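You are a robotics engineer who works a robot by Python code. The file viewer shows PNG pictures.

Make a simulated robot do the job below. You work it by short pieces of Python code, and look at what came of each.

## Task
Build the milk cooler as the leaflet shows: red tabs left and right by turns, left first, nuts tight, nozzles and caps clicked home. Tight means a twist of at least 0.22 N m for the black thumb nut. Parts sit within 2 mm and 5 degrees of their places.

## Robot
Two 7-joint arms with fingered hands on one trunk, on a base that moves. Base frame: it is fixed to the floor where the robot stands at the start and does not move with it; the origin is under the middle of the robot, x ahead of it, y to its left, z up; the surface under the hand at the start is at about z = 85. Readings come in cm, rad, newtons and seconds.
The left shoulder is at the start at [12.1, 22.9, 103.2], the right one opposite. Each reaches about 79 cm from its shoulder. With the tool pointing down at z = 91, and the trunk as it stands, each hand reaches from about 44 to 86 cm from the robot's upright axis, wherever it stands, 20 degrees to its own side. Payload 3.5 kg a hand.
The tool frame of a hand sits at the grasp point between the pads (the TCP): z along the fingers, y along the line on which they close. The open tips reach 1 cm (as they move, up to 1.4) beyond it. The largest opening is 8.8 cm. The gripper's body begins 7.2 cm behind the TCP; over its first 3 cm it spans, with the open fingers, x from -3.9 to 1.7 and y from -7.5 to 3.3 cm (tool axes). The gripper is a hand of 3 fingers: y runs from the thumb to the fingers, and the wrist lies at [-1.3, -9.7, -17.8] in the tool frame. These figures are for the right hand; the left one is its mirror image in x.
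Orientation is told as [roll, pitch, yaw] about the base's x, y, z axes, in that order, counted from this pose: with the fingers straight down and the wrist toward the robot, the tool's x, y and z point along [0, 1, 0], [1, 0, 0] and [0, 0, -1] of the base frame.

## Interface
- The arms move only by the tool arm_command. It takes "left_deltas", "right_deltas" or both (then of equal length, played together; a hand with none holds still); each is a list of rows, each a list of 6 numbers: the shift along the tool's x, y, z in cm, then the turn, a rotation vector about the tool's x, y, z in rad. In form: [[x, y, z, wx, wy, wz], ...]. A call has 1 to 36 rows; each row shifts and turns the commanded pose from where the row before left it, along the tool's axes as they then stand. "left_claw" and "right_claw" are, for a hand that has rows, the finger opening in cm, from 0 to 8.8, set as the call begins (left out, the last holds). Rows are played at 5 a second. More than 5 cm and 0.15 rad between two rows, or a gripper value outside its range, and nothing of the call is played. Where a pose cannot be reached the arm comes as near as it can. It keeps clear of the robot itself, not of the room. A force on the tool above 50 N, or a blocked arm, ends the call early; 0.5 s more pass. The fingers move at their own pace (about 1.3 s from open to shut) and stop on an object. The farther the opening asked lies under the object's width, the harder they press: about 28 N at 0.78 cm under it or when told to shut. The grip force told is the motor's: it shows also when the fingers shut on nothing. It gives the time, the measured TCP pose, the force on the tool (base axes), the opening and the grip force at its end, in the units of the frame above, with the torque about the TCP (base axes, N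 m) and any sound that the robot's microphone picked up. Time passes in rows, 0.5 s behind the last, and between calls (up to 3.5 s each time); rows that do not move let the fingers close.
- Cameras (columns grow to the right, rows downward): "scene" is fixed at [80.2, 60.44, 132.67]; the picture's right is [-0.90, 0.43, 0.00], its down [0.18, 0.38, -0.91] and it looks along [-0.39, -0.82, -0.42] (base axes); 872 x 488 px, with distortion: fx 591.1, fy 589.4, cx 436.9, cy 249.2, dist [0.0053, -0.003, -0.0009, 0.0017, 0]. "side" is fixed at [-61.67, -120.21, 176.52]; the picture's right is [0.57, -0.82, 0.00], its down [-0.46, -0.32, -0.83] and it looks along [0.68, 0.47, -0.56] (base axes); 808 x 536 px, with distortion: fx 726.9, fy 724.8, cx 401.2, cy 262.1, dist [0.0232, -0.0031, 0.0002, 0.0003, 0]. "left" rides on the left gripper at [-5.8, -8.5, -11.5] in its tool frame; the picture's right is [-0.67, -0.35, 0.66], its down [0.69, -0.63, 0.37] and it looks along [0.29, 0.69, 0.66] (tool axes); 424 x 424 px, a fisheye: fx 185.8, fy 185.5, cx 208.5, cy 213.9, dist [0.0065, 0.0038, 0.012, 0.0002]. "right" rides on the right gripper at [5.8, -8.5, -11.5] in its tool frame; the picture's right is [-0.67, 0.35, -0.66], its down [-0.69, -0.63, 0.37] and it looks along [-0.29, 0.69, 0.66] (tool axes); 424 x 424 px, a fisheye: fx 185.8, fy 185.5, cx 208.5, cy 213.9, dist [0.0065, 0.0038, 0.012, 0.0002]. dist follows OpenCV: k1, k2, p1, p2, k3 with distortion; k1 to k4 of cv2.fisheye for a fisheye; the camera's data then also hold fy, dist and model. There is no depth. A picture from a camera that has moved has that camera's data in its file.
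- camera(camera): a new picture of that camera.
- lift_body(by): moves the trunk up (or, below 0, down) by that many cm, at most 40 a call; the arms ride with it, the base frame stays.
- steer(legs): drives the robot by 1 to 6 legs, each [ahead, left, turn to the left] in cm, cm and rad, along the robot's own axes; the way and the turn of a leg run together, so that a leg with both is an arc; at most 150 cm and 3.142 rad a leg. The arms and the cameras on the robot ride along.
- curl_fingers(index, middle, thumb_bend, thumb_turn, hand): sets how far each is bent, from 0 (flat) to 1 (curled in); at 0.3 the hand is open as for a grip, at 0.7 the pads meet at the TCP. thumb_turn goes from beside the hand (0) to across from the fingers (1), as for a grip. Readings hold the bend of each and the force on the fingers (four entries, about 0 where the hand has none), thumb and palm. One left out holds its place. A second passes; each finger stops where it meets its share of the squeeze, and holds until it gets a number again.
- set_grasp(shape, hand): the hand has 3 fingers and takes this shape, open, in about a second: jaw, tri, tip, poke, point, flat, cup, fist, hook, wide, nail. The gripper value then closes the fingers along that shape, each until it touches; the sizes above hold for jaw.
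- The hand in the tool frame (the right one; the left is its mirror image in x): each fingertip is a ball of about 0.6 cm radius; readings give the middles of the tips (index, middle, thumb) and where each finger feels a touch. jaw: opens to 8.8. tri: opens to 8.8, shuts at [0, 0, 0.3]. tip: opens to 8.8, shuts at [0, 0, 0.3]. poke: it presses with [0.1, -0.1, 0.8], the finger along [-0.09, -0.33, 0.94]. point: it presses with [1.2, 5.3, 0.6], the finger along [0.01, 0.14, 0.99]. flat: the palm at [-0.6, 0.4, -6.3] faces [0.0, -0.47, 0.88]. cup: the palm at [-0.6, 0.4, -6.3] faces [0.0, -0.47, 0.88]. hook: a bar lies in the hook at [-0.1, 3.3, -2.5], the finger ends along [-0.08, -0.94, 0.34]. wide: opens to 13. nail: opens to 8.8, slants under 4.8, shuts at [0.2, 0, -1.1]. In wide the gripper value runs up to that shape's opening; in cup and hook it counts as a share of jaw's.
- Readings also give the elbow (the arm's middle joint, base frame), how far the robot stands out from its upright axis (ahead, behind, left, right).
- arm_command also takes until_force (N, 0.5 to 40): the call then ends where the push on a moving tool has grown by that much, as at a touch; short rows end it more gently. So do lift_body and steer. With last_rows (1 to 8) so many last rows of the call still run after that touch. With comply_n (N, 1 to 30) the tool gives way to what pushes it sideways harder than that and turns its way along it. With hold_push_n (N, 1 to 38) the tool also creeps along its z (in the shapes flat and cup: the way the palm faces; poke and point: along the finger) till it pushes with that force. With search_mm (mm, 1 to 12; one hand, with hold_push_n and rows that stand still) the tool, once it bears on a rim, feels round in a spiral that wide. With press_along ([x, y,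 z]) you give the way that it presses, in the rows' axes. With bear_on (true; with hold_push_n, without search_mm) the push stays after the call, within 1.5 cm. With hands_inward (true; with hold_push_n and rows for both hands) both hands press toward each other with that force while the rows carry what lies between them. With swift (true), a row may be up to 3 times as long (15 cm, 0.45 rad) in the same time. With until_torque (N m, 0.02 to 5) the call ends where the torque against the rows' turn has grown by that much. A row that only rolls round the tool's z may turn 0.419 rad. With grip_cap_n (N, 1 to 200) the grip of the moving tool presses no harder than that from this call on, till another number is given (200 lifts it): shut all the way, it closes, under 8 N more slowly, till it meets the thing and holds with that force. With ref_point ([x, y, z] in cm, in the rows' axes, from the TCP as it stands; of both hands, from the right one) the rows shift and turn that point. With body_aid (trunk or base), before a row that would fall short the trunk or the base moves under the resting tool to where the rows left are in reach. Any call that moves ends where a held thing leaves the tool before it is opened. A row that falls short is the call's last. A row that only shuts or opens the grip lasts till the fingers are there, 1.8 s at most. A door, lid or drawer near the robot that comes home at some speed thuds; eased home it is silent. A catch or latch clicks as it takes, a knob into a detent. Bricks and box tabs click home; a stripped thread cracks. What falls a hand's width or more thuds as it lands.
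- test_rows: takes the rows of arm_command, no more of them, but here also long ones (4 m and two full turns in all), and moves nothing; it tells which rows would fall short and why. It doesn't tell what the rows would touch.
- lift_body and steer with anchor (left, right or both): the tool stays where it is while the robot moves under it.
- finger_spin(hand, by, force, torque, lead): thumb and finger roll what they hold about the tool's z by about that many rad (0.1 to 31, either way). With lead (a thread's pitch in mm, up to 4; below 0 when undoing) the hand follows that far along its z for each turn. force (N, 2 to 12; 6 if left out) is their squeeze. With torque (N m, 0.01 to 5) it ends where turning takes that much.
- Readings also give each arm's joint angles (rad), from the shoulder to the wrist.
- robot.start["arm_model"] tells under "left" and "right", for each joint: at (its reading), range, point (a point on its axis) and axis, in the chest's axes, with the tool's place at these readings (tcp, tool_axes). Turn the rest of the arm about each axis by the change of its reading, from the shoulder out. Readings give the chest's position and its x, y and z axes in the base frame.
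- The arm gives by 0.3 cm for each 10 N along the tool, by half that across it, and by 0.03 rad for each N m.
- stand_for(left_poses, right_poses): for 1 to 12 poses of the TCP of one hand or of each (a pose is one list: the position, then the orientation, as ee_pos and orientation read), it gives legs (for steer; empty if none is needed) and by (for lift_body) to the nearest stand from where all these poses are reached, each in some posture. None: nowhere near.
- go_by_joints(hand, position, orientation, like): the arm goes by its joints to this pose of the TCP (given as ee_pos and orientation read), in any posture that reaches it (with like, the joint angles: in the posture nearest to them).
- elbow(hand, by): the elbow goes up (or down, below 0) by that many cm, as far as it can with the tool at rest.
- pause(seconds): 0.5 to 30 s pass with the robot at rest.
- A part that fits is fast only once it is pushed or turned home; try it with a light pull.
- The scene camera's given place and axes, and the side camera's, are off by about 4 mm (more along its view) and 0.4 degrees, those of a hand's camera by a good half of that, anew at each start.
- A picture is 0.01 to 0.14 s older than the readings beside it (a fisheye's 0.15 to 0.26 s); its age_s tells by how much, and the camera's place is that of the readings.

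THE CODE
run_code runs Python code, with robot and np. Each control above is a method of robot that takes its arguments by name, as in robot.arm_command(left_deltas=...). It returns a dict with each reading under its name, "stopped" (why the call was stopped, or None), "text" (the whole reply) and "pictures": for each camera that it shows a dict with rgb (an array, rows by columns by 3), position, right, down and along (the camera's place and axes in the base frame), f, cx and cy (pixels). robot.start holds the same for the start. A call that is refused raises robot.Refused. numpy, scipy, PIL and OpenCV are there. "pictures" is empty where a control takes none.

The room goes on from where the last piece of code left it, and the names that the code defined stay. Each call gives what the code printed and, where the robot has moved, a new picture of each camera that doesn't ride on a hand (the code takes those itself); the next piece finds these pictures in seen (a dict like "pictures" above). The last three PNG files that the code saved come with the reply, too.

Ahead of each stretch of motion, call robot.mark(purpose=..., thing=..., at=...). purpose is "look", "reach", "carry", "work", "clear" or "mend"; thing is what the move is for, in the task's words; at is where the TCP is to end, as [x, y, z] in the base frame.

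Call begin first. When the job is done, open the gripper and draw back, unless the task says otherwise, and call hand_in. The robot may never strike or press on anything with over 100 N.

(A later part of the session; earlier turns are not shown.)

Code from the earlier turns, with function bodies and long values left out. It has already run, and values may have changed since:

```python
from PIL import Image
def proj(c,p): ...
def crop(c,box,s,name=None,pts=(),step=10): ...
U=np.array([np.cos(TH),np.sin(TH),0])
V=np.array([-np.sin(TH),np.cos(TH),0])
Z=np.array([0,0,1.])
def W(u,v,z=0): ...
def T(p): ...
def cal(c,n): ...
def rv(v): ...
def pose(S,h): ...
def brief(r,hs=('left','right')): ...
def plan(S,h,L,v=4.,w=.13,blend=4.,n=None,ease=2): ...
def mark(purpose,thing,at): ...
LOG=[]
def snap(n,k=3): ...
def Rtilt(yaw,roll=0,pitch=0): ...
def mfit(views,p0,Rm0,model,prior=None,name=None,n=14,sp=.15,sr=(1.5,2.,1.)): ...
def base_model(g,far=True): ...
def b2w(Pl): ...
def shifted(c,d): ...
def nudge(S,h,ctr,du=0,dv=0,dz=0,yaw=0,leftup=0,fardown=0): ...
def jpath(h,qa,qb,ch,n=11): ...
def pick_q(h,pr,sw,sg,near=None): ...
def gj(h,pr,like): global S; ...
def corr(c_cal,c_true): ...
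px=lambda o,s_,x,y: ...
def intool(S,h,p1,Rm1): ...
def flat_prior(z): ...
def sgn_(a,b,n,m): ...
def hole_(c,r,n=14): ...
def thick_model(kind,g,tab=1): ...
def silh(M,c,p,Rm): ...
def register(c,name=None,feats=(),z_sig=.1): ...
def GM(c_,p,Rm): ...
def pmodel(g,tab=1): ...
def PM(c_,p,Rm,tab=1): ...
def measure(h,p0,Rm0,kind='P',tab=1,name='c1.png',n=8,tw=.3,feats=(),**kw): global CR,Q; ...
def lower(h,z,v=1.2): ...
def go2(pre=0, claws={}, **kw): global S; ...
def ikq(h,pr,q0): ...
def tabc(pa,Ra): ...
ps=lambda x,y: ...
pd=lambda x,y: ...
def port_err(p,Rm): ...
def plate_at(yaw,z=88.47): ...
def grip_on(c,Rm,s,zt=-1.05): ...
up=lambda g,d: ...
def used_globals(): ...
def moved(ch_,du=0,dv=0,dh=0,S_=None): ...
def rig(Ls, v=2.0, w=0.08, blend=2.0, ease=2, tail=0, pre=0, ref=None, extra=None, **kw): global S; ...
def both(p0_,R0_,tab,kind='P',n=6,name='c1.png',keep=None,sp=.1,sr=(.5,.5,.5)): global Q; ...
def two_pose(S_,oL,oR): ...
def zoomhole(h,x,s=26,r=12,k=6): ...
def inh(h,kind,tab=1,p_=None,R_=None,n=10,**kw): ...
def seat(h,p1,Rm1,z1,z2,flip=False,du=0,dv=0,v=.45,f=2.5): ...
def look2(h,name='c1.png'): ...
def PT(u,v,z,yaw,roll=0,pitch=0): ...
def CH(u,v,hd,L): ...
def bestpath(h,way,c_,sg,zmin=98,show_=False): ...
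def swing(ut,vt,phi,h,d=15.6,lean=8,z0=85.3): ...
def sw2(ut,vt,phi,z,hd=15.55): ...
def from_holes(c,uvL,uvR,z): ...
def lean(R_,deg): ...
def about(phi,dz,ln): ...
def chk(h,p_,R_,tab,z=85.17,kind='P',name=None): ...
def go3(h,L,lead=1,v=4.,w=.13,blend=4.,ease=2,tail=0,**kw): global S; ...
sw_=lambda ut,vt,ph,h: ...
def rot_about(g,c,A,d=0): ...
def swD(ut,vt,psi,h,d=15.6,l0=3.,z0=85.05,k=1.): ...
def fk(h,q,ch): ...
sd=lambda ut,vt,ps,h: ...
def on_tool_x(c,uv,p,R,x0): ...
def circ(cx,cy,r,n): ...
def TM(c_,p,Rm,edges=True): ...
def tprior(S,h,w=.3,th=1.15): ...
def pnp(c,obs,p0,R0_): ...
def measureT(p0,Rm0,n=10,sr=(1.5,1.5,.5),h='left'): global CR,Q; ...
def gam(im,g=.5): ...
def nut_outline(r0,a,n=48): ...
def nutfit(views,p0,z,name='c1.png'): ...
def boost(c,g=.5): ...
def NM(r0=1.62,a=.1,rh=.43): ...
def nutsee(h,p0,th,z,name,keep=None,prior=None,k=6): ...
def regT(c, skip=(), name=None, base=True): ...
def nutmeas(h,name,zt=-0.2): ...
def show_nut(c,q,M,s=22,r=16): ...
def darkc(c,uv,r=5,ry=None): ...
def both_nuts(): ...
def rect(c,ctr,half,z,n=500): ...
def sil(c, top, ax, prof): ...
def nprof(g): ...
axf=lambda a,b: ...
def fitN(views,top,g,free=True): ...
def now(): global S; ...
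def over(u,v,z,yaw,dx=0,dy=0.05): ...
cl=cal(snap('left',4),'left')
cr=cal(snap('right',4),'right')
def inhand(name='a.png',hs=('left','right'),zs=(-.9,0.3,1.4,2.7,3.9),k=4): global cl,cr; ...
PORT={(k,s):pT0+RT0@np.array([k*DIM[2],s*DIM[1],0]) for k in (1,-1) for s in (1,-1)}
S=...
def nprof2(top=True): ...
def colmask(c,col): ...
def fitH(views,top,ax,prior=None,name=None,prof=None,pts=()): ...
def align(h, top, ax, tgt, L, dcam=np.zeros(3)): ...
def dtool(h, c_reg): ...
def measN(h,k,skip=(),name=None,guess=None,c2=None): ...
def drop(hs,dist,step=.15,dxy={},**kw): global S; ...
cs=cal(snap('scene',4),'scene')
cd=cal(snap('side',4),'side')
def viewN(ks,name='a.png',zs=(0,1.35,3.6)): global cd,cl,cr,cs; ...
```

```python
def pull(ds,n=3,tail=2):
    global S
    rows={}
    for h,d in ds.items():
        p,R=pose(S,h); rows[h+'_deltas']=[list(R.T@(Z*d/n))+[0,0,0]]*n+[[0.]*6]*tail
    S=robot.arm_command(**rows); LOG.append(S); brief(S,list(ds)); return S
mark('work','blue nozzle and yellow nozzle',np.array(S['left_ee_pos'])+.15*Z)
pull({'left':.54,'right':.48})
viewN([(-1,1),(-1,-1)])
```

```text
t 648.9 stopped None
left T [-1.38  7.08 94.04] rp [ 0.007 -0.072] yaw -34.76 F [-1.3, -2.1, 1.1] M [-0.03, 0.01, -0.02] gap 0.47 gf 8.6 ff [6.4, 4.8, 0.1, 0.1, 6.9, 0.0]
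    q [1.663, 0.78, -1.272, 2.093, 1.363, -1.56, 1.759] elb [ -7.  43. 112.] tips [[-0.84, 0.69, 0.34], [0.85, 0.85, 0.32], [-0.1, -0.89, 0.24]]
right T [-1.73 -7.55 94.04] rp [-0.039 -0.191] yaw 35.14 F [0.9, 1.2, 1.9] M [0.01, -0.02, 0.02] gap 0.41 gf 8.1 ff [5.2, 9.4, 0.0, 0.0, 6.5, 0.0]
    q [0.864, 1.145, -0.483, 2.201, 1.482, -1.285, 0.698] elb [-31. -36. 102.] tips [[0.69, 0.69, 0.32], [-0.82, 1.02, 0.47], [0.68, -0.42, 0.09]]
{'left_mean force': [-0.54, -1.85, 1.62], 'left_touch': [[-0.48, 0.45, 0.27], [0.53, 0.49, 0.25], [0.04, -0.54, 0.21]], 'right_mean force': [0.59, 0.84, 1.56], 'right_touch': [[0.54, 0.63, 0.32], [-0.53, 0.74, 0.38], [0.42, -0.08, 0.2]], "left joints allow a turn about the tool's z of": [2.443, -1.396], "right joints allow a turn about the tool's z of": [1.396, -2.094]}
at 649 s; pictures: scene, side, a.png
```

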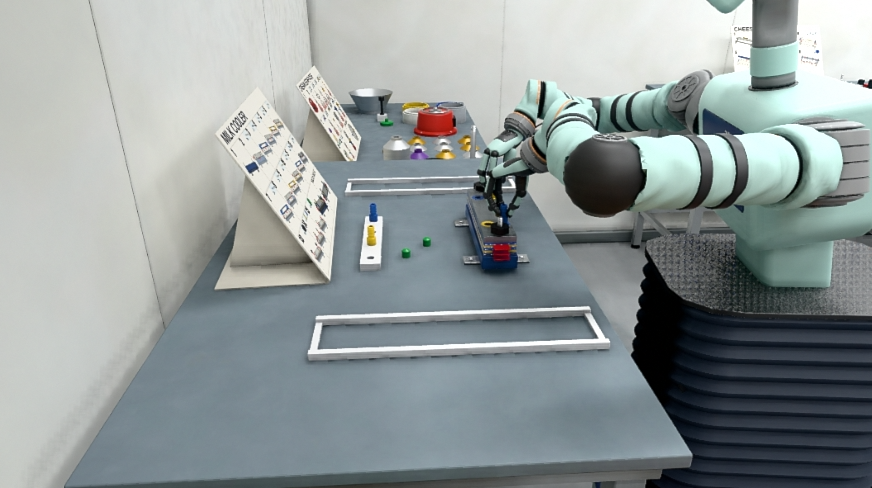

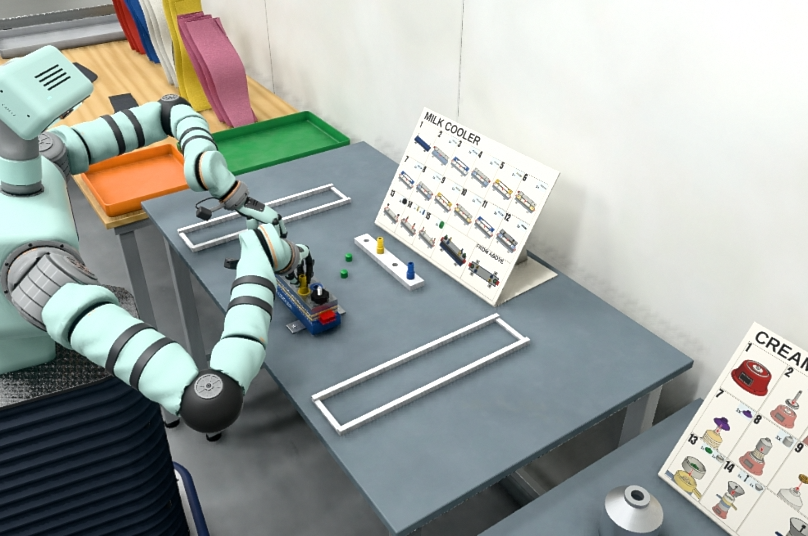

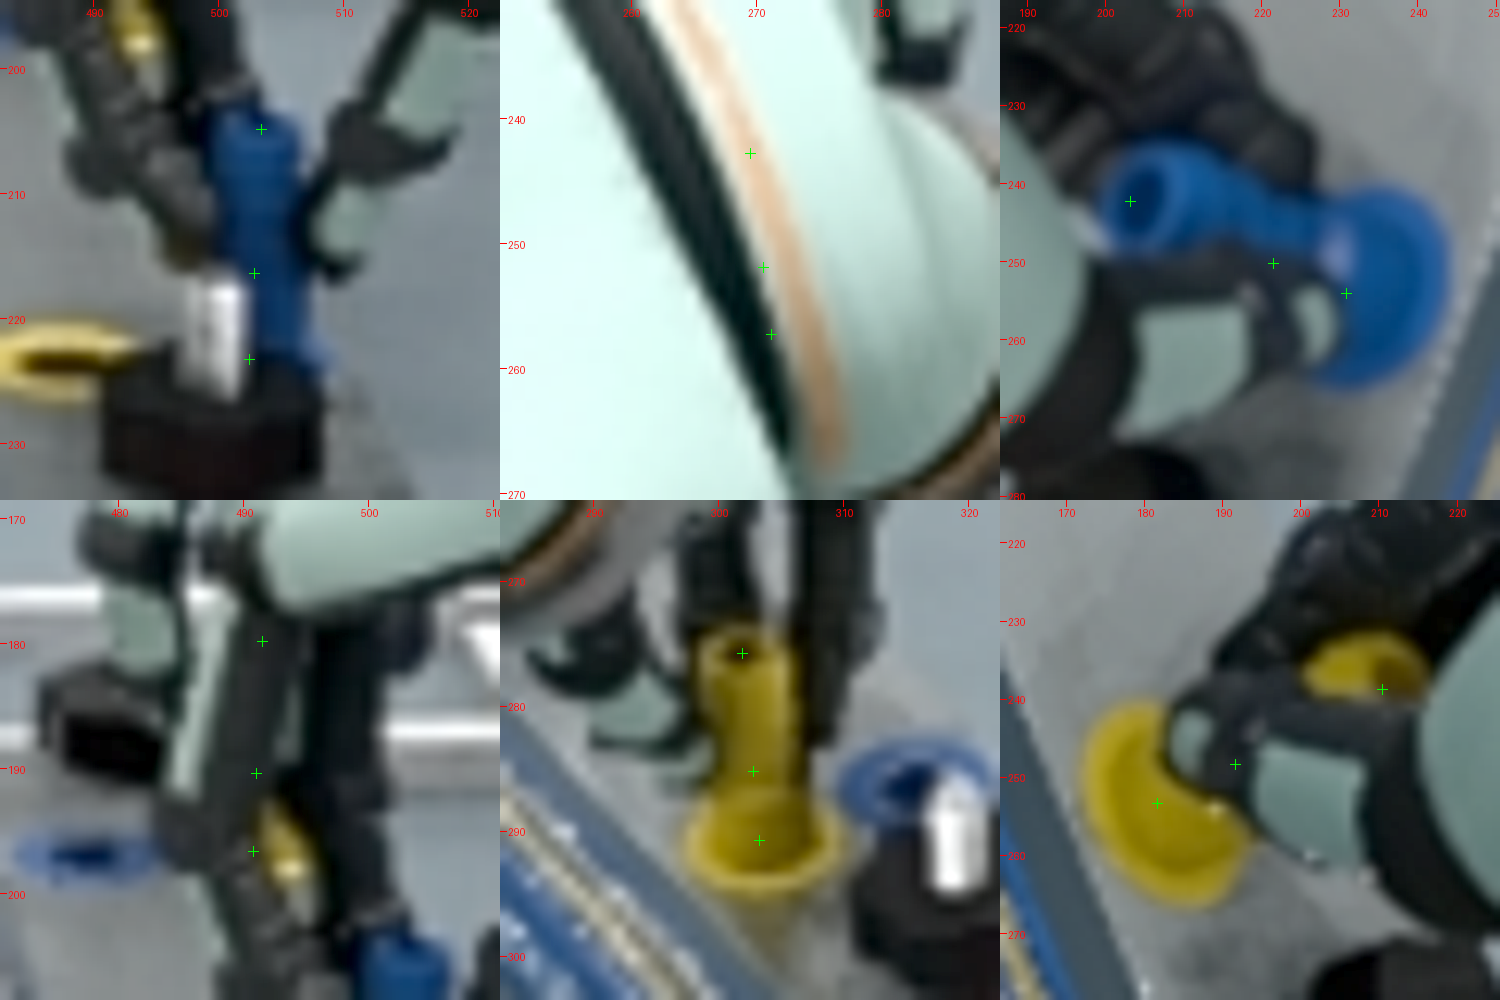

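```python
mark('work','blue nozzle and yellow nozzle',np.array(S['left_ee_pos'])+.1*Z)
pull({'left':.25,'right':.27},n=2)
viewN([(-1,1),(-1,-1)])
```

```text
t 650.2 stopped None
left T [-1.48  7.07 94.25] rp [ 0.007 -0.072] yaw -34.76 F [-0.5, -1.3, -3.8] M [-0.01, -0.03, 0.0] gap 0.38 gf 6.5 ff [5.3, 3.8, 0.1, 0.1, 5.9, 0.0]
    q [1.667, 0.784, -1.271, 2.096, 1.368, -1.562, 1.761] elb [ -6.  43. 112.] tips [[-0.77, 0.67, 0.35], [0.83, 0.77, 0.46], [-0.09, -1.04, 0.28]]
right T [-1.61 -7.58 94.15] rp [-0.036 -0.191] yaw 35.19 F [0.1, 1.1, -1.3] M [0.02, 0.02, -0.05] gap 0.36 gf 5.5 ff [2.2, 6.9, 0.1, 0.0, 4.9, 0.1]
    q [0.867, 1.147, -0.483, 2.203, 1.485, -1.288, 0.705] elb [-31. -36. 102.] tips [[0.82, 0.73, 0.32], [-0.7, 0.97, 0.43], [0.74, -0.49, 0.17]]
{'left_mean force': [-0.92, -1.2, -3.38], 'left_touch': [[-0.47, 0.5, 0.42], [0.47, 0.54, 0.26], [-0.08, -0.5, 0.21]], 'right_mean force': [0.41, 0.49, -1.94], 'right_touch': [[0.54, 0.55, 0.33], [-0.5, 0.74, 0.44], [0.25, -0.18, 0.21]], "left joints allow a turn about the tool's z of": [2.443, -1.396], "right joints allow a turn about the tool's z of": [1.396, -2.094]}
at 650 s; pictures: scene, side, a.png
```

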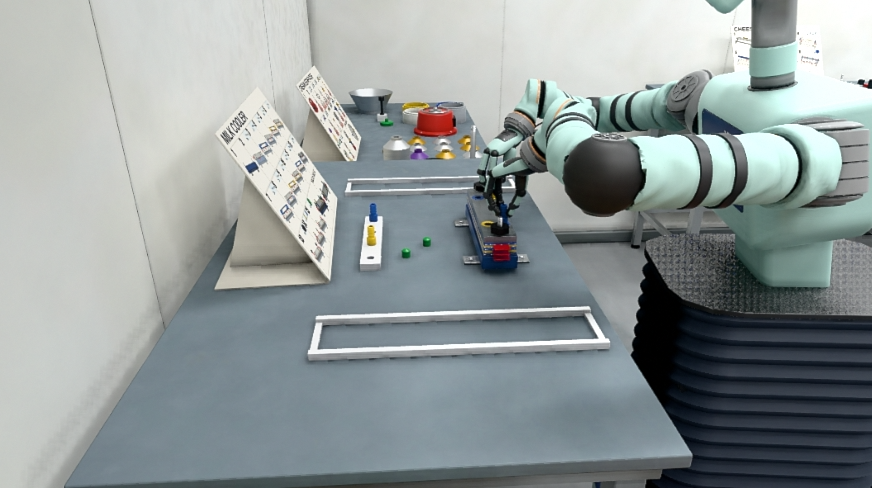

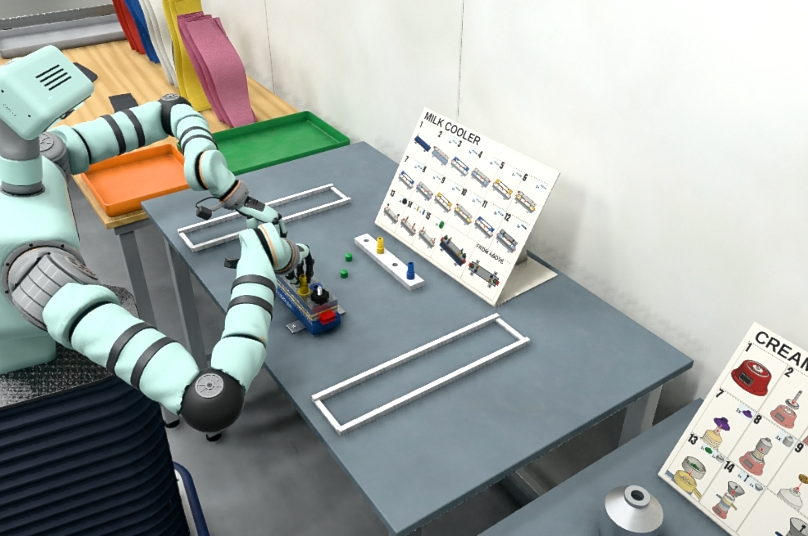

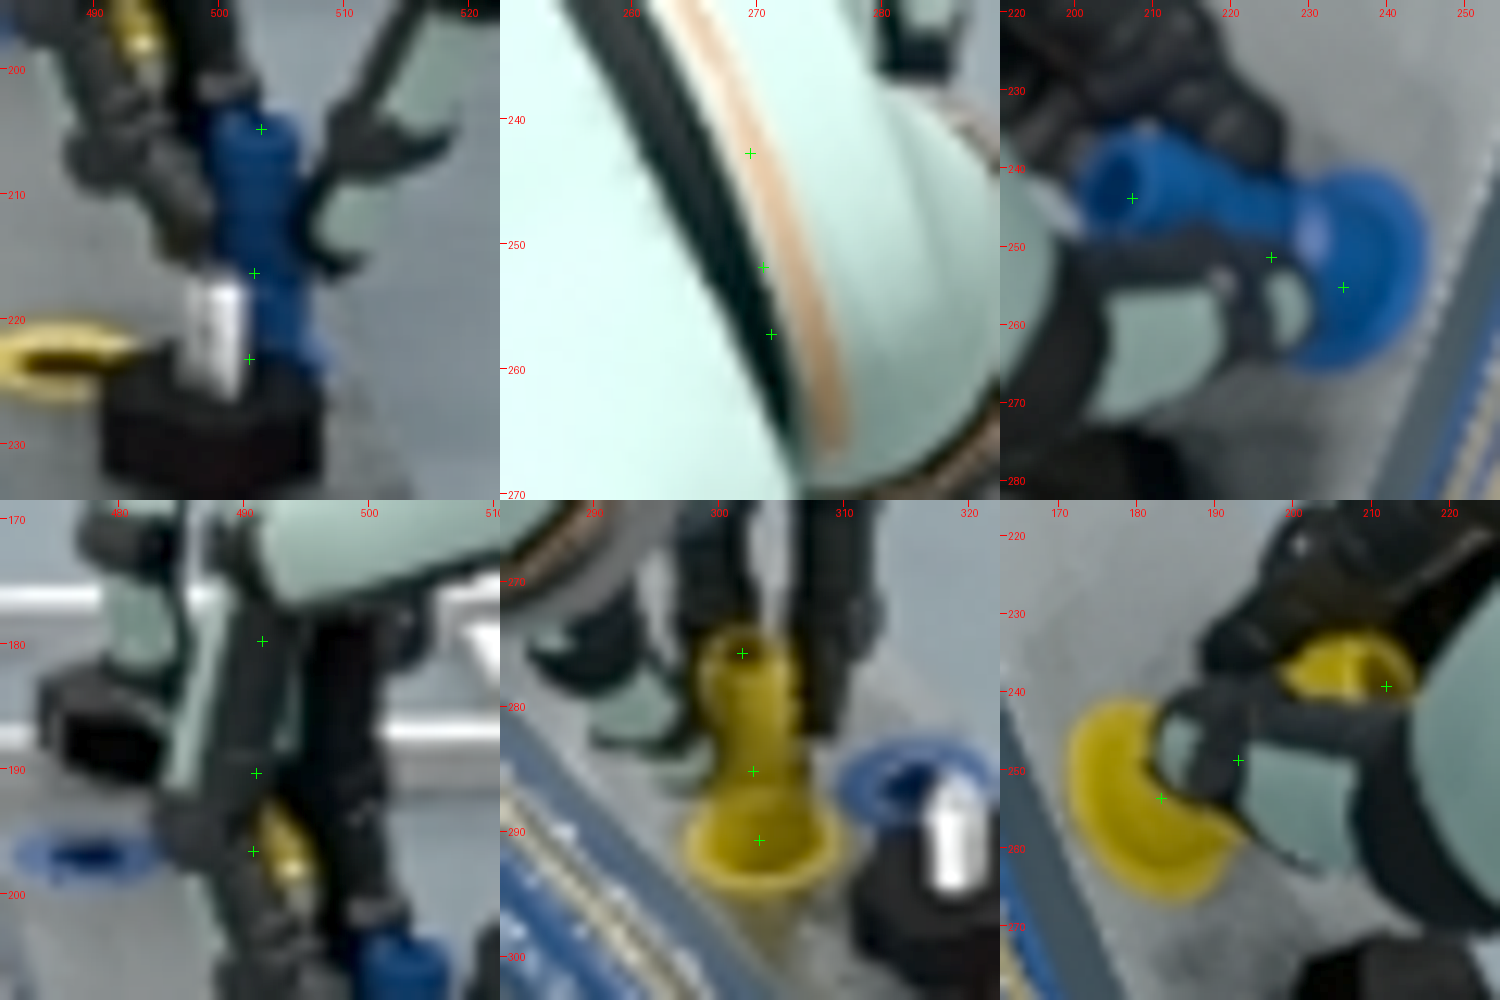

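```python
def overt(u,v,z,yaw,tilt=5,dy=.08):
    # hand pose whose pinch point (0,dy,.3) lies at (u,v,z), tilted so a nozzle stands upright in it
    R=Rtilt(yaw,0,0)@rv(np.array([-np.radians(tilt),0,0])); return W(u,v,z)-R@np.array([0,dy,.3]),R
def two(Ll,Lr,lead=0,tail=0,v=3.,w=.12,blend=2.5,ease=2,play=True,**kw):
    global S
    n=max(len(plan(S,'left',Ll,v,w,blend,ease=ease)),len(plan(S,'right',Lr,v,w,blend,ease=ease)))
    rl=[[0.]*6]*lead+plan(S,'left',Ll,v,w,blend,n,ease)+[[0.]*6]*tail; rr=[[0.]*6]*lead+plan(S,'right',Lr,v,w,blend,n,ease)+[[0.]*6]*tail
    t=robot.test_rows(left_deltas=rl,right_deltas=rr)['text']
    if 'would fall short' in t or not play: print('NOT MOVED',t); return rl,rr
    S=robot.arm_command(left_deltas=rl,right_deltas=rr,**kw); LOG.append(S); print('rows',len(rl)); brief(S)
    if S['stopped'] and 'until_force' not in kw: raise RuntimeError(S['stopped'])
def trace(h,rows):
    p,R=pose(S,h); out=[]
    for r_ in rows: p=p+R@np.array(r_[:3]); R=R@rv(np.array(r_[3:])); out.append(T(p).round(1))
    return np.array(out)
pl,Rl=pose(S,'left'); pr,Rr=pose(S,'right')
gL=overt(22.93,2.95,88.8,-30); gR=overt(22.98,-9.0,88.8,28)
Ll=[(pl+3.6*Z,Rl),(pl+4.2*Z+4*U,Rl),(gL[0]+7*Z-2.5*U,gL[1]),up(gL,3.2),gL]; Lr=[(pr+3.6*Z,Rr),(pr+4.2*Z+4*U,Rr),(gR[0]+7*Z-2.5*U,gR[1]),up(gR,3.2),gR]
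rl,rr=two(Ll,Lr,lead=2,tail=1,v=2.6,blend=2,ease=3,play=False)
print(np.c_[trace('left',rl),trace('right',rr)])
```

```text
NOT MOVED every row is in reach
left fingertips at the last pose, as now bent (base frame): [[48.2, -39.1, 89.0], [49.5, -38.1, 89.0], [47.6, -37.3, 88.9]]
right fingertips at the last pose, as now bent (base frame): [[44.6, -48.3, 88.9], [45.0, -49.8, 88.8], [43.4, -48.6, 88.9]]
[[-1.5  7.1 94.2 -1.6 -7.6 94.2]
 [-1.5  7.1 94.2 -1.6 -7.6 94.2]
 [-1.5  7.1 94.9 -1.6 -7.6 94.8]
 [-1.5  7.1 96.1 -1.6 -7.6 96. ]
 [-0.6  7.1 97.8 -0.8 -7.6 97.6]
 [ 1.8  7.  98.3  1.7 -7.6 98.2]
 [ 4.3  6.7 98.2  4.2 -7.7 98.1]
 [ 6.7  6.1 97.9  6.6 -7.9 97.8]
 [ 9.2  5.5 97.6  9.1 -8.1 97.5]
 [11.6  5.  97.2 11.6 -8.3 97.2]
 [14.1  4.4 96.9 14.1 -8.5 96.9]
 [16.5  3.9 96.6 16.5 -8.7 96.6]
 [18.9  3.3 96.2 19.  -8.9 96.2]
 [21.   3.  95.  21.1 -9.  94.9]
 [22.3  3.  92.8 22.4 -9.  92.8]
 [22.8  3.  91.  22.9 -9.  91. ]
 [22.8  3.  89.7 22.9 -9.  89.7]
 [22.8  3.  89.1 22.9 -9.  89.1]
 [22.8  3.  89.1 22.9 -9.  89.1]]
at 650 s; pictures: scene, side
```

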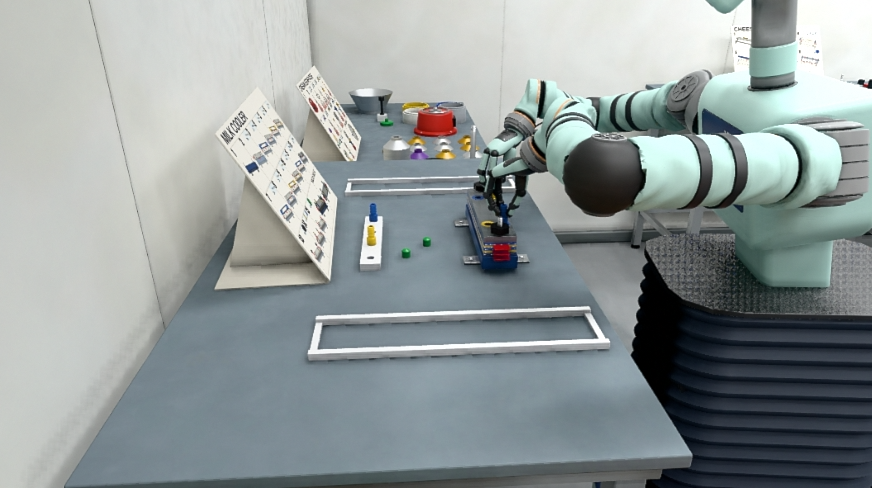

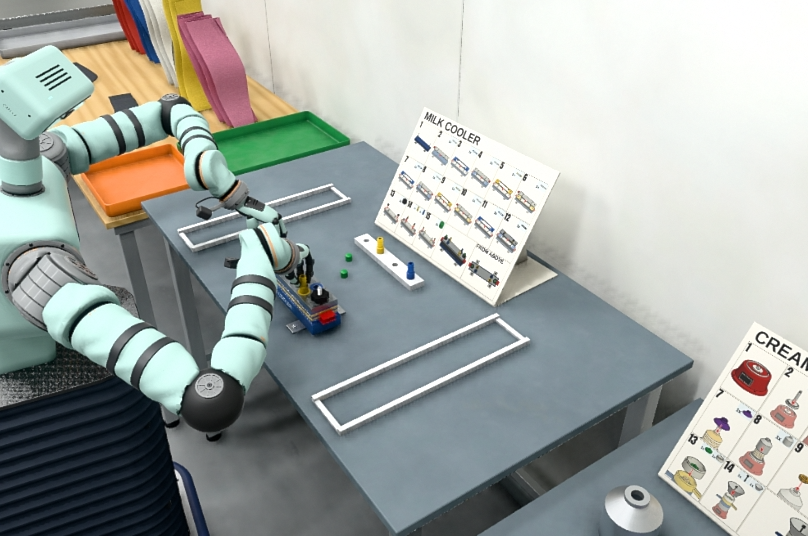

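```python
mark('reach','yellow nozzle and blue nozzle',gL[0])
two(Ll,Lr,lead=2,tail=2,v=2.6,blend=2,ease=3,left_claw=3.4,right_claw=3.4)
MT={h:np.array([-5.8,-8.5,-11.5])*np.array([1 if h=='left' else -1,1,1]) for h in ('left','right')}
def relN(h,name=None,zt=90.05):
    # nozzle standing between the open fingers: offset from the pinch point, in table axes
    c0=snap(h,4); c=cal(c0,h); p,R=pose(S,h); pt=np.array(c0['position'])-R@MT[h]
    t0=pt+R@np.array([0,.08,.3]); t0[2]=zt
    pr_=lambda t,a:np.r_[(t[2]-zt)/.03,(a@U)/.01,(a@V)/.01]
    t_,a_=fitH([c],t0,Z,prior=pr_,name=name,prof=[(.64,0,1.3,1,0,5),(.82,2.25,3.6,0,1,7)])
    d=t_-t0; print(h,'nozzle',T(t_).round(2),'off u,v',round(d@U,2),round(d@V,2),'tool',(R.T@d).round(2),'tcp z',pt[2].round(2)); return d
dL=relN('left','a.png'); dR=relN('right','b.png')
```

```text
rows 20
t 656.2 stopped None
left T [22.9   2.96 89.28] rp [ 0.004 -0.086] yaw -30.52 F [0.3, 0.7, 0.3] M [0.01, 0.01, 0.0] gap 3.28 gf 0.2 ff [0.0, 0.1, 0.0, 0.1, 0.1, 0.0]
    q [1.628, 0.326, -1.147, 0.764, 1.347, -1.031, 0.75] elb [ -7.  30. 107.] tips [[-0.67, 2.32, 0.4], [0.77, 2.31, 0.48], [0.03, -2.52, 0.32]]
right T [22.79 -9.11 89.14] rp [-0.004 -0.084] yaw 28.09 F [0.2, 0.1, -0.2] M [0.01, 0.01, -0.01] gap 3.31 gf 0.0 ff [0.1, 0.0, 0.0, 0.0, 0.1, 0.1]
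    q [1.398, 0.545, -0.66, 0.791, 1.524, -1.185, 0.024] elb [-15. -20. 104.] tips [[0.82, 2.32, 0.23], [-0.71, 2.29, 0.4], [0.04, -2.38, 0.35]]
{'left_mean force': [0.09, -0.19, -0.21], 'right_mean force': [0.0, -0.07, 0.01], "left joints allow a turn about the tool's z of": [0.349, -0.698], "right joints allow a turn about the tool's z of": [1.571, -0.175]}
left nozzle [22.52  2.75 90.31] off u,v -0.34 -0.05 tool [-0.22 -0.24 -0.28] tcp z 89.15
right nozzle [22.82 -9.1  90.05] off u,v 0.1 -0.18 tool [-0.21  0.01  0.  ] tcp z 89.21
at 656 s; pictures: scene, side, a.png, b.png
```

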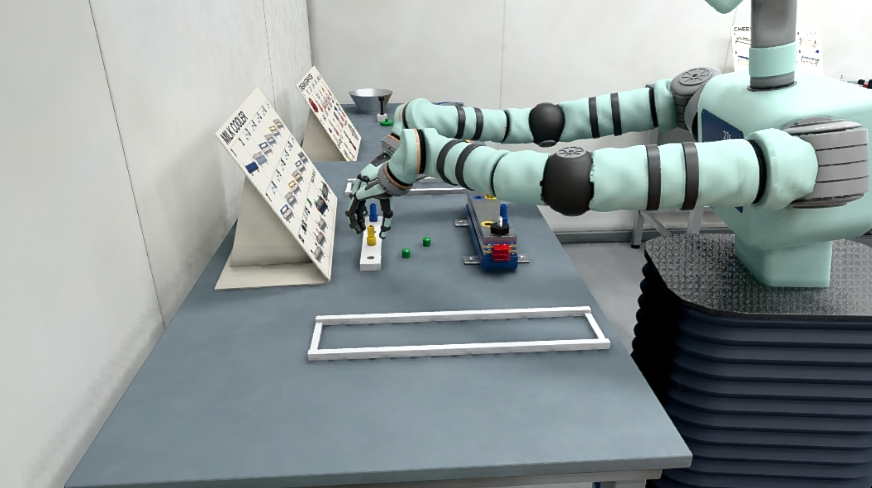

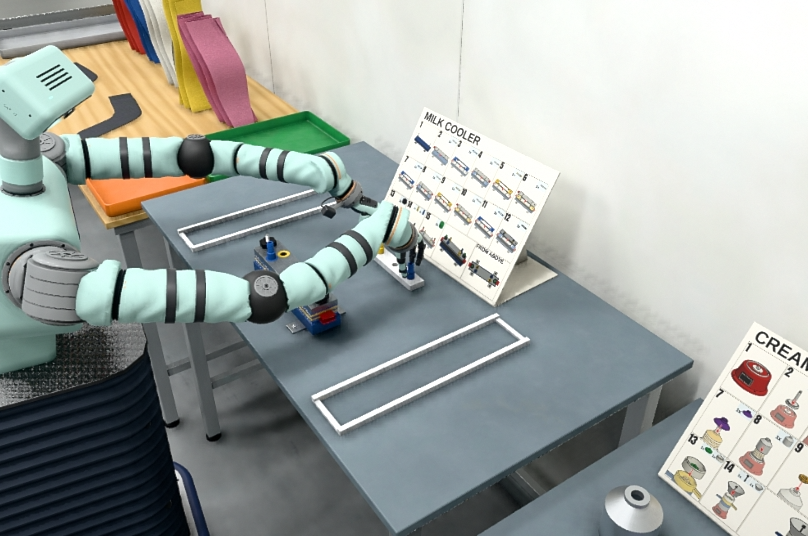

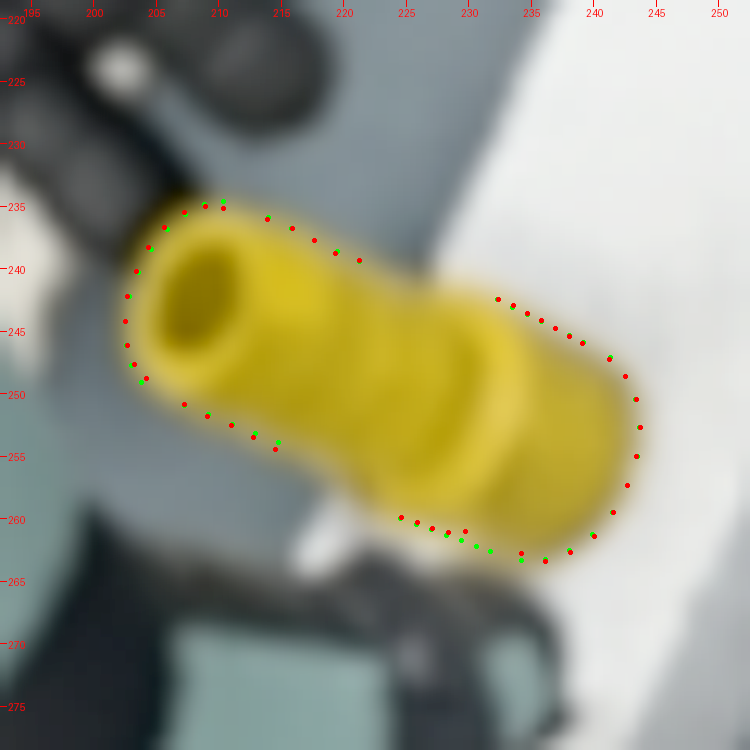

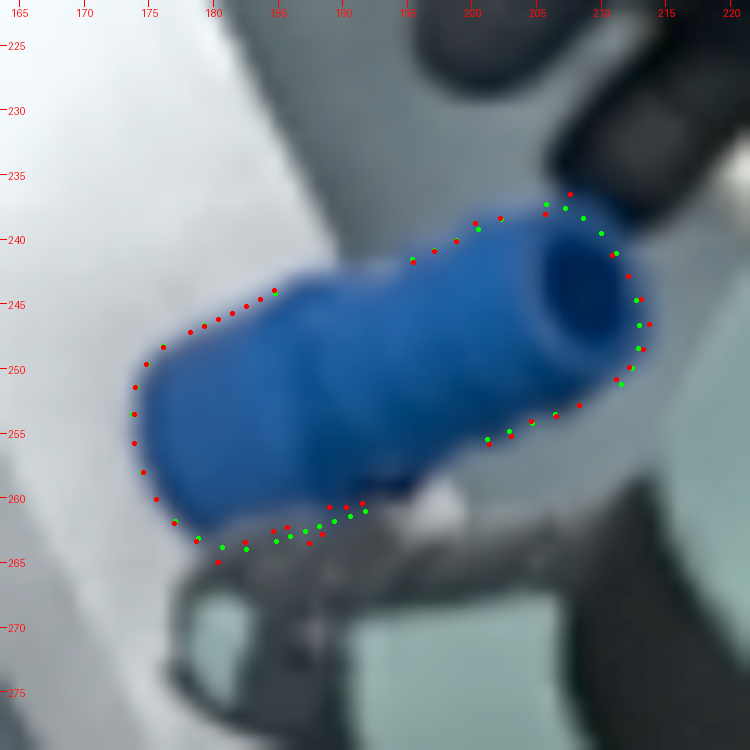

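```python
mark('reach','yellow nozzle and blue nozzle',S['left_ee_pos'])
S=robot.arm_command(left_deltas=[[-.04,-.03,0,0,0,0]]+[[0.]*6]*4,right_deltas=[[-.18,0,.03,0,0,0]]+[[0.]*6]*4,left_claw=0.2,right_claw=0.2,grip_cap_n=10); LOG.append(S); brief(S)
inhand()
```

```text
t 657.6 stopped None
left T [22.9   2.98 89.28] rp [ 0.004 -0.086] yaw -30.52 F [0.1, -1.1, 0.2] M [0.02, 0.01, 0.0] gap 0.77 gf 7.5 ff [2.2, 1.9, 0.1, 0.0, 4.1, 0.0]
    q [1.628, 0.325, -1.147, 0.763, 1.347, -1.031, 0.75] elb [ -7.  30. 107.] tips [[-0.74, 0.84, 0.28], [0.77, 0.8, 0.28], [-0.02, -1.1, 0.2]]
right T [22.87 -9.36 89.17] rp [-0.004 -0.084] yaw 28.09 F [-0.3, 0.6, -0.2] M [-0.03, -0.02, 0.01] gap 0.66 gf 7.1 ff [1.3, 1.9, 0.0, 0.0, 2.8, 0.0]
    q [1.4, 0.543, -0.658, 0.785, 1.525, -1.185, 0.017] elb [-15. -20. 104.] tips [[0.73, 0.93, 0.28], [-0.68, 0.71, 0.35], [0.02, -1.21, 0.28]]
{'left_mean force': [-0.14, 0.04, -0.04], 'left_touch': [[-0.39, 0.53, 0.29], [0.38, 0.48, 0.27], [-0.07, -0.6, 0.27]], 'right_mean force': [-0.22, 0.04, -0.04], 'right_touch': [[0.34, 0.53, 0.31], [-0.36, 0.33, 0.25], [0.18, -0.66, 0.29]], "left joints allow a turn about the tool's z of": [0.349, -0.698], "right joints allow a turn about the tool's z of": [1.571, -0.175]}
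at 658 s; pictures: scene, side, a.png
```

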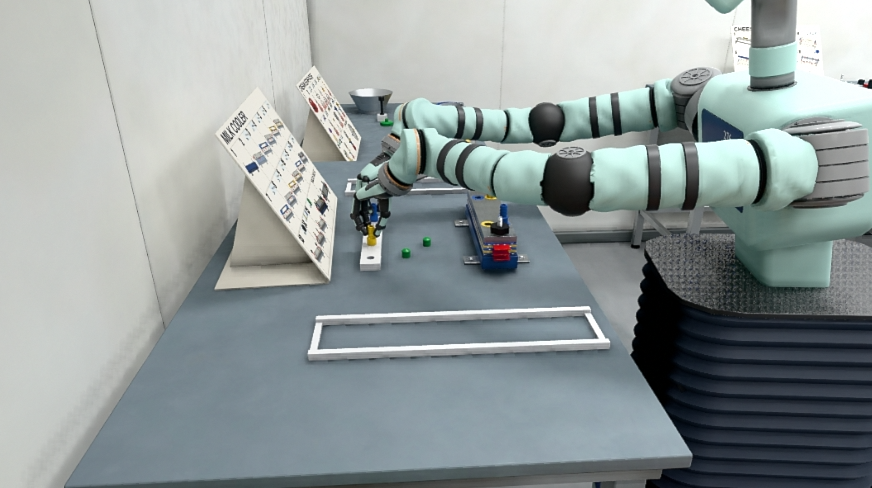

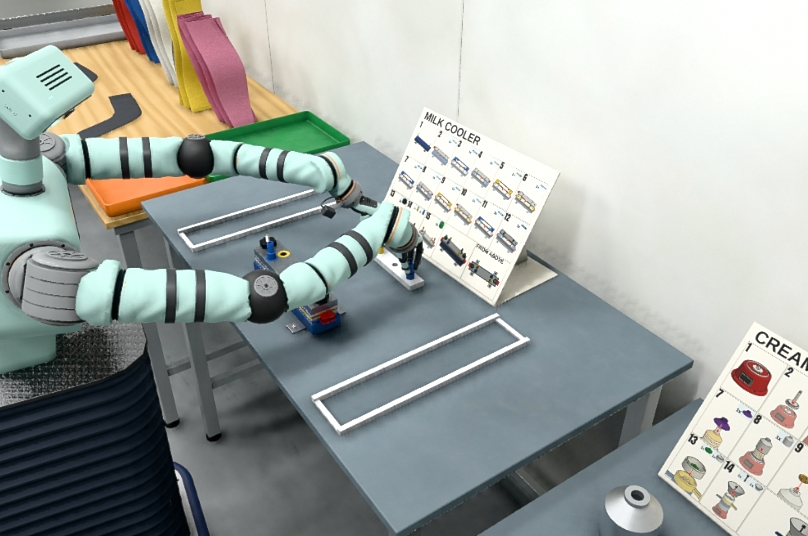

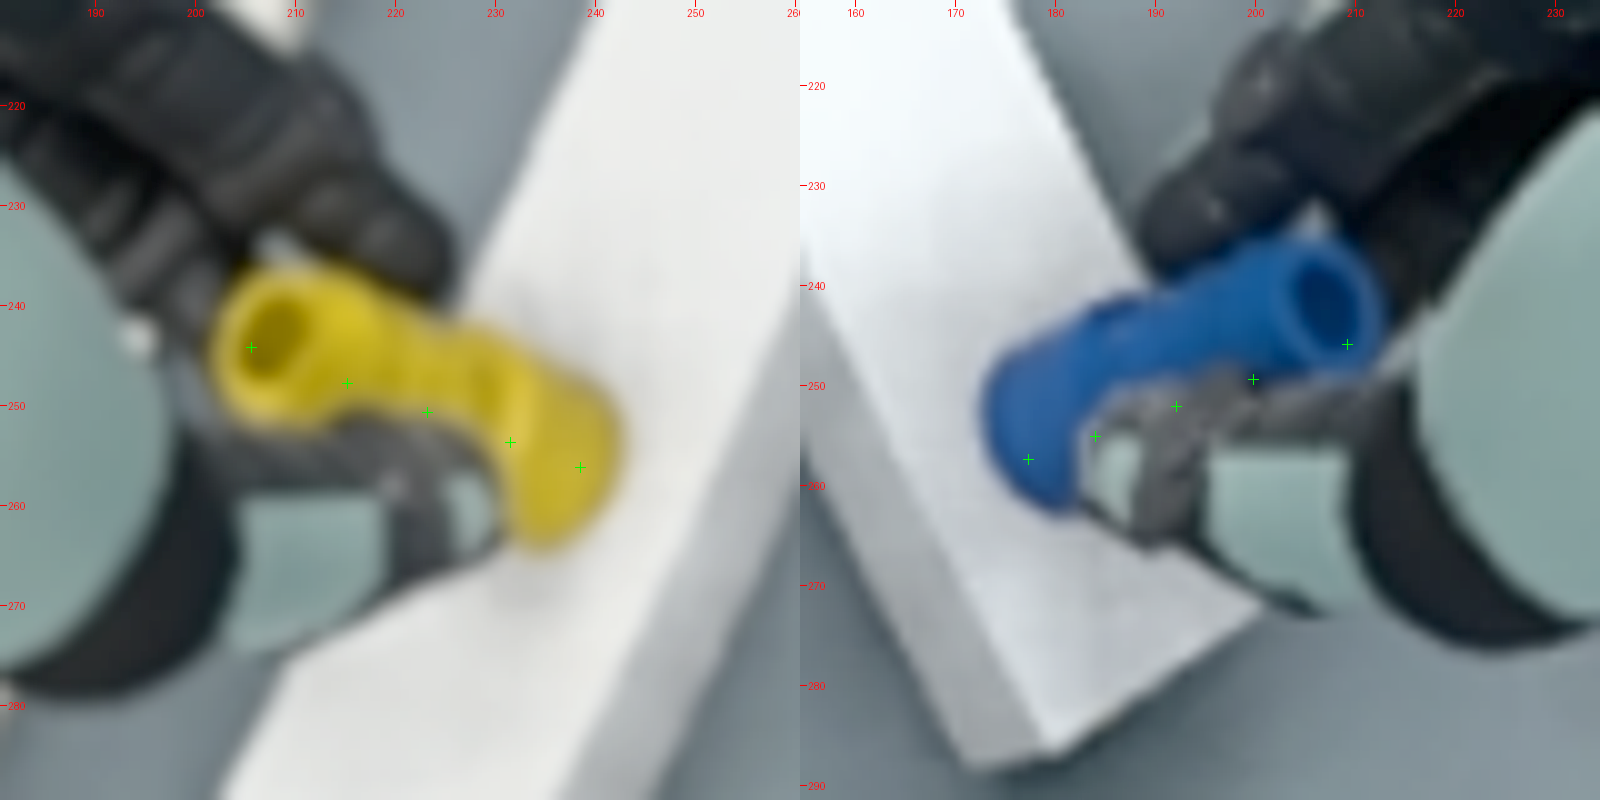

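```python
def carry(ends,n_lift=(.4,.8),v=2.6,hgt=7.8,tail=1,**kw):
    global S
    Sx=dict(S); rows={}; Ls={}
    for h,g in ends.items():
        p,R=pose(S,h); rows[h]=[list(R.T@Z*d_)+[0,0,0] for d_ in n_lift]; Sx[h+'_ee_pos']=list(p+sum(n_lift)*Z)
        dirn=g[0]-p; dirn[2]=0; dirn/=np.linalg.norm(dirn)
        q=p+4*dirn; q[2]=max(p[2]+3,g[0][2]); e=g[0]-4.5*dirn; e[2]=g[0][2]+1.2
        Ls[h]=[(p+3*Z,R),(q,R),(e,g[1]),up(g,.9),g]
    n=max(len(plan(Sx,h,L,v,.1,2.2)) for h,L in Ls.items())
    rows={h+'_deltas':rows[h]+plan(Sx,h,Ls[h],v,.1,2.2,n)+[[0.]*6]*tail for h in ends}
    t=robot.test_rows(**rows)['text']
    if 'would fall short' in t: print('NOT MOVED',t); return
    S=robot.arm_command(**rows,**kw); LOG.append(S); print('rows',n+len(n_lift)+tail); brief(S,list(ends))
    if S['stopped']: raise RuntimeError(S['stopped'])
tl=T(PORT[(1,1)]); tr=T(PORT[(1,-1)])
hL=overt(tl[0],tl[1],91.58+1.2+3.3,-60); hR=overt(tr[0],tr[1],91.58+1.2+3.3,60)
mark('carry','yellow nozzle and blue nozzle',hL[0])
carry({'left':hL,'right':hR})
viewN([(1,1),(1,-1)],zs=(0,1.2,5.8))
```

```text
rows 16
t 662.0 stopped None
left T [ 1.26  7.   96.47] rp [ 0.002 -0.089] yaw -59.92 F [0.9, -0.1, 0.0] M [0.02, -0.01, 0.01] gap 0.62 gf 9.6 ff [4.3, 4.0, 0.1, 0.0, 8.3, 0.0]
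    q [1.548, 0.852, -1.091, 1.946, 1.531, -1.236, 0.935] elb [ -7.  46. 110.] tips [[-0.76, 0.75, 0.28], [0.74, 0.73, 0.31], [0.04, -0.96, 0.2]]
right T [ 1.33 -7.31 96.33] rp [ 0.004 -0.091] yaw 60.0 F [0.8, -0.1, -0.6] M [0.02, -0.01, 0.0] gap 0.58 gf 10.0 ff [4.4, 4.7, 0.1, 0.1, 7.3, 0.0]
    q [1.066, 1.014, -0.494, 1.824, 2.039, -1.518, 0.124] elb [-26. -33. 102.] tips [[0.82, 0.79, 0.25], [-0.8, 0.6, 0.24], [0.11, -0.97, 0.16]]
{'left_touch': [[-0.58, 0.56, 0.26], [0.49, 0.63, 0.31], [0.03, -0.57, 0.24]], 'right_touch': [[0.49, 0.61, 0.31], [-0.46, 0.36, 0.24], [0.15, -0.65, 0.3]], "left joints allow a turn about the tool's z of": [1.92, -2.094], "right joints allow a turn about the tool's z of": [2.094, -1.222]}
at 662 s; pictures: scene, side, a.png
```

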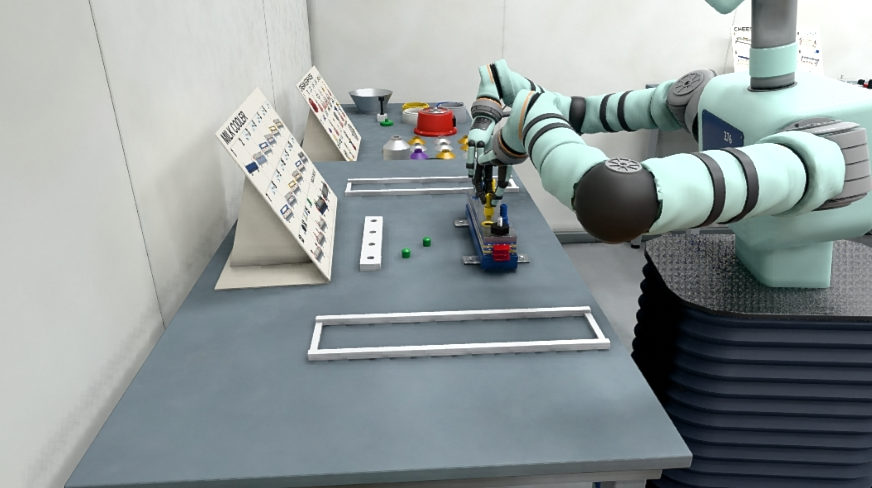

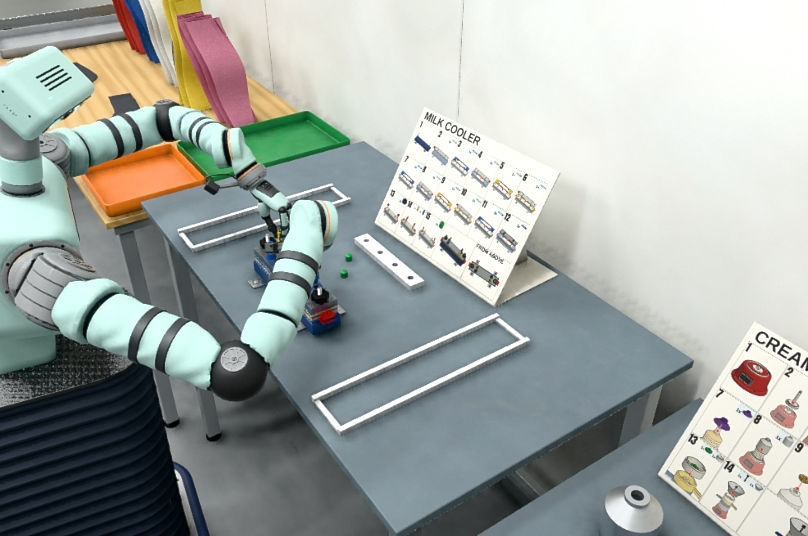

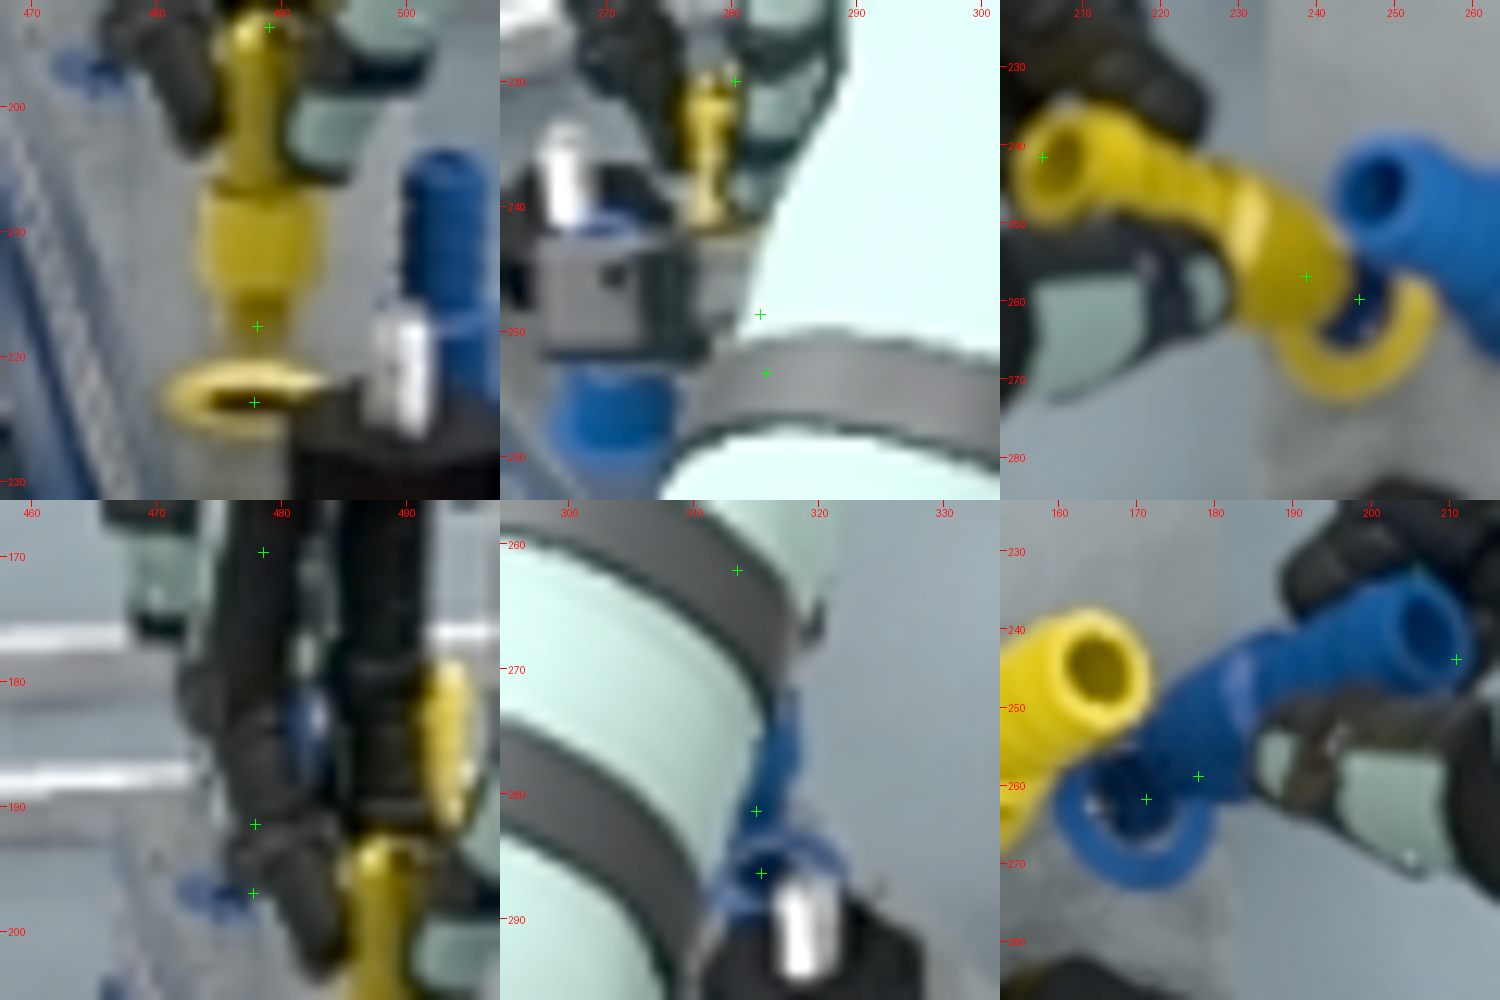

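```python
allp=((1,1),(1,-1),(-1,1),(-1,-1))
cl=cal(snap('left',6),'left'); cr=cal(snap('right',6),'right')
cl_=regT(cl,skip=allp); cr_=regT(cr,skip=allp)
im=Image.new('RGB',(1600,1400))
for j,k in enumerate(((1,1),(1,-1))):
    for i,c_ in enumerate((cl_,cr_)):
        uv=proj(c_,PORT[k]+2.5*Z).round().astype(int); r=36
        I=gam(crop(c_,(uv[0]-r,uv[1]-r,uv[0]+r,uv[1]+r),350/r,None,pts=[PORT[k]+z_*Z for z_ in (0,1.2,5.8)]+[PORT[(-1,k[1])]+3.6*Z]+[PORT[k]+1.27*(np.cos(a)*U+np.sin(a)*V) for a in np.arange(8)*np.pi/4],step=10),.75)
        im.paste(I,(750*i,700*j))
im.save('a.png')
```

```text
camera shift u,v,z -0.148 0.085 0.087 rot mrad [ 4.6 -0.2 -0.7] 123
camera shift u,v,z 0.114 0.067 0.042 rot mrad [-5.   2.3 -4.4] 128
at 662 s; pictures: a.png
```

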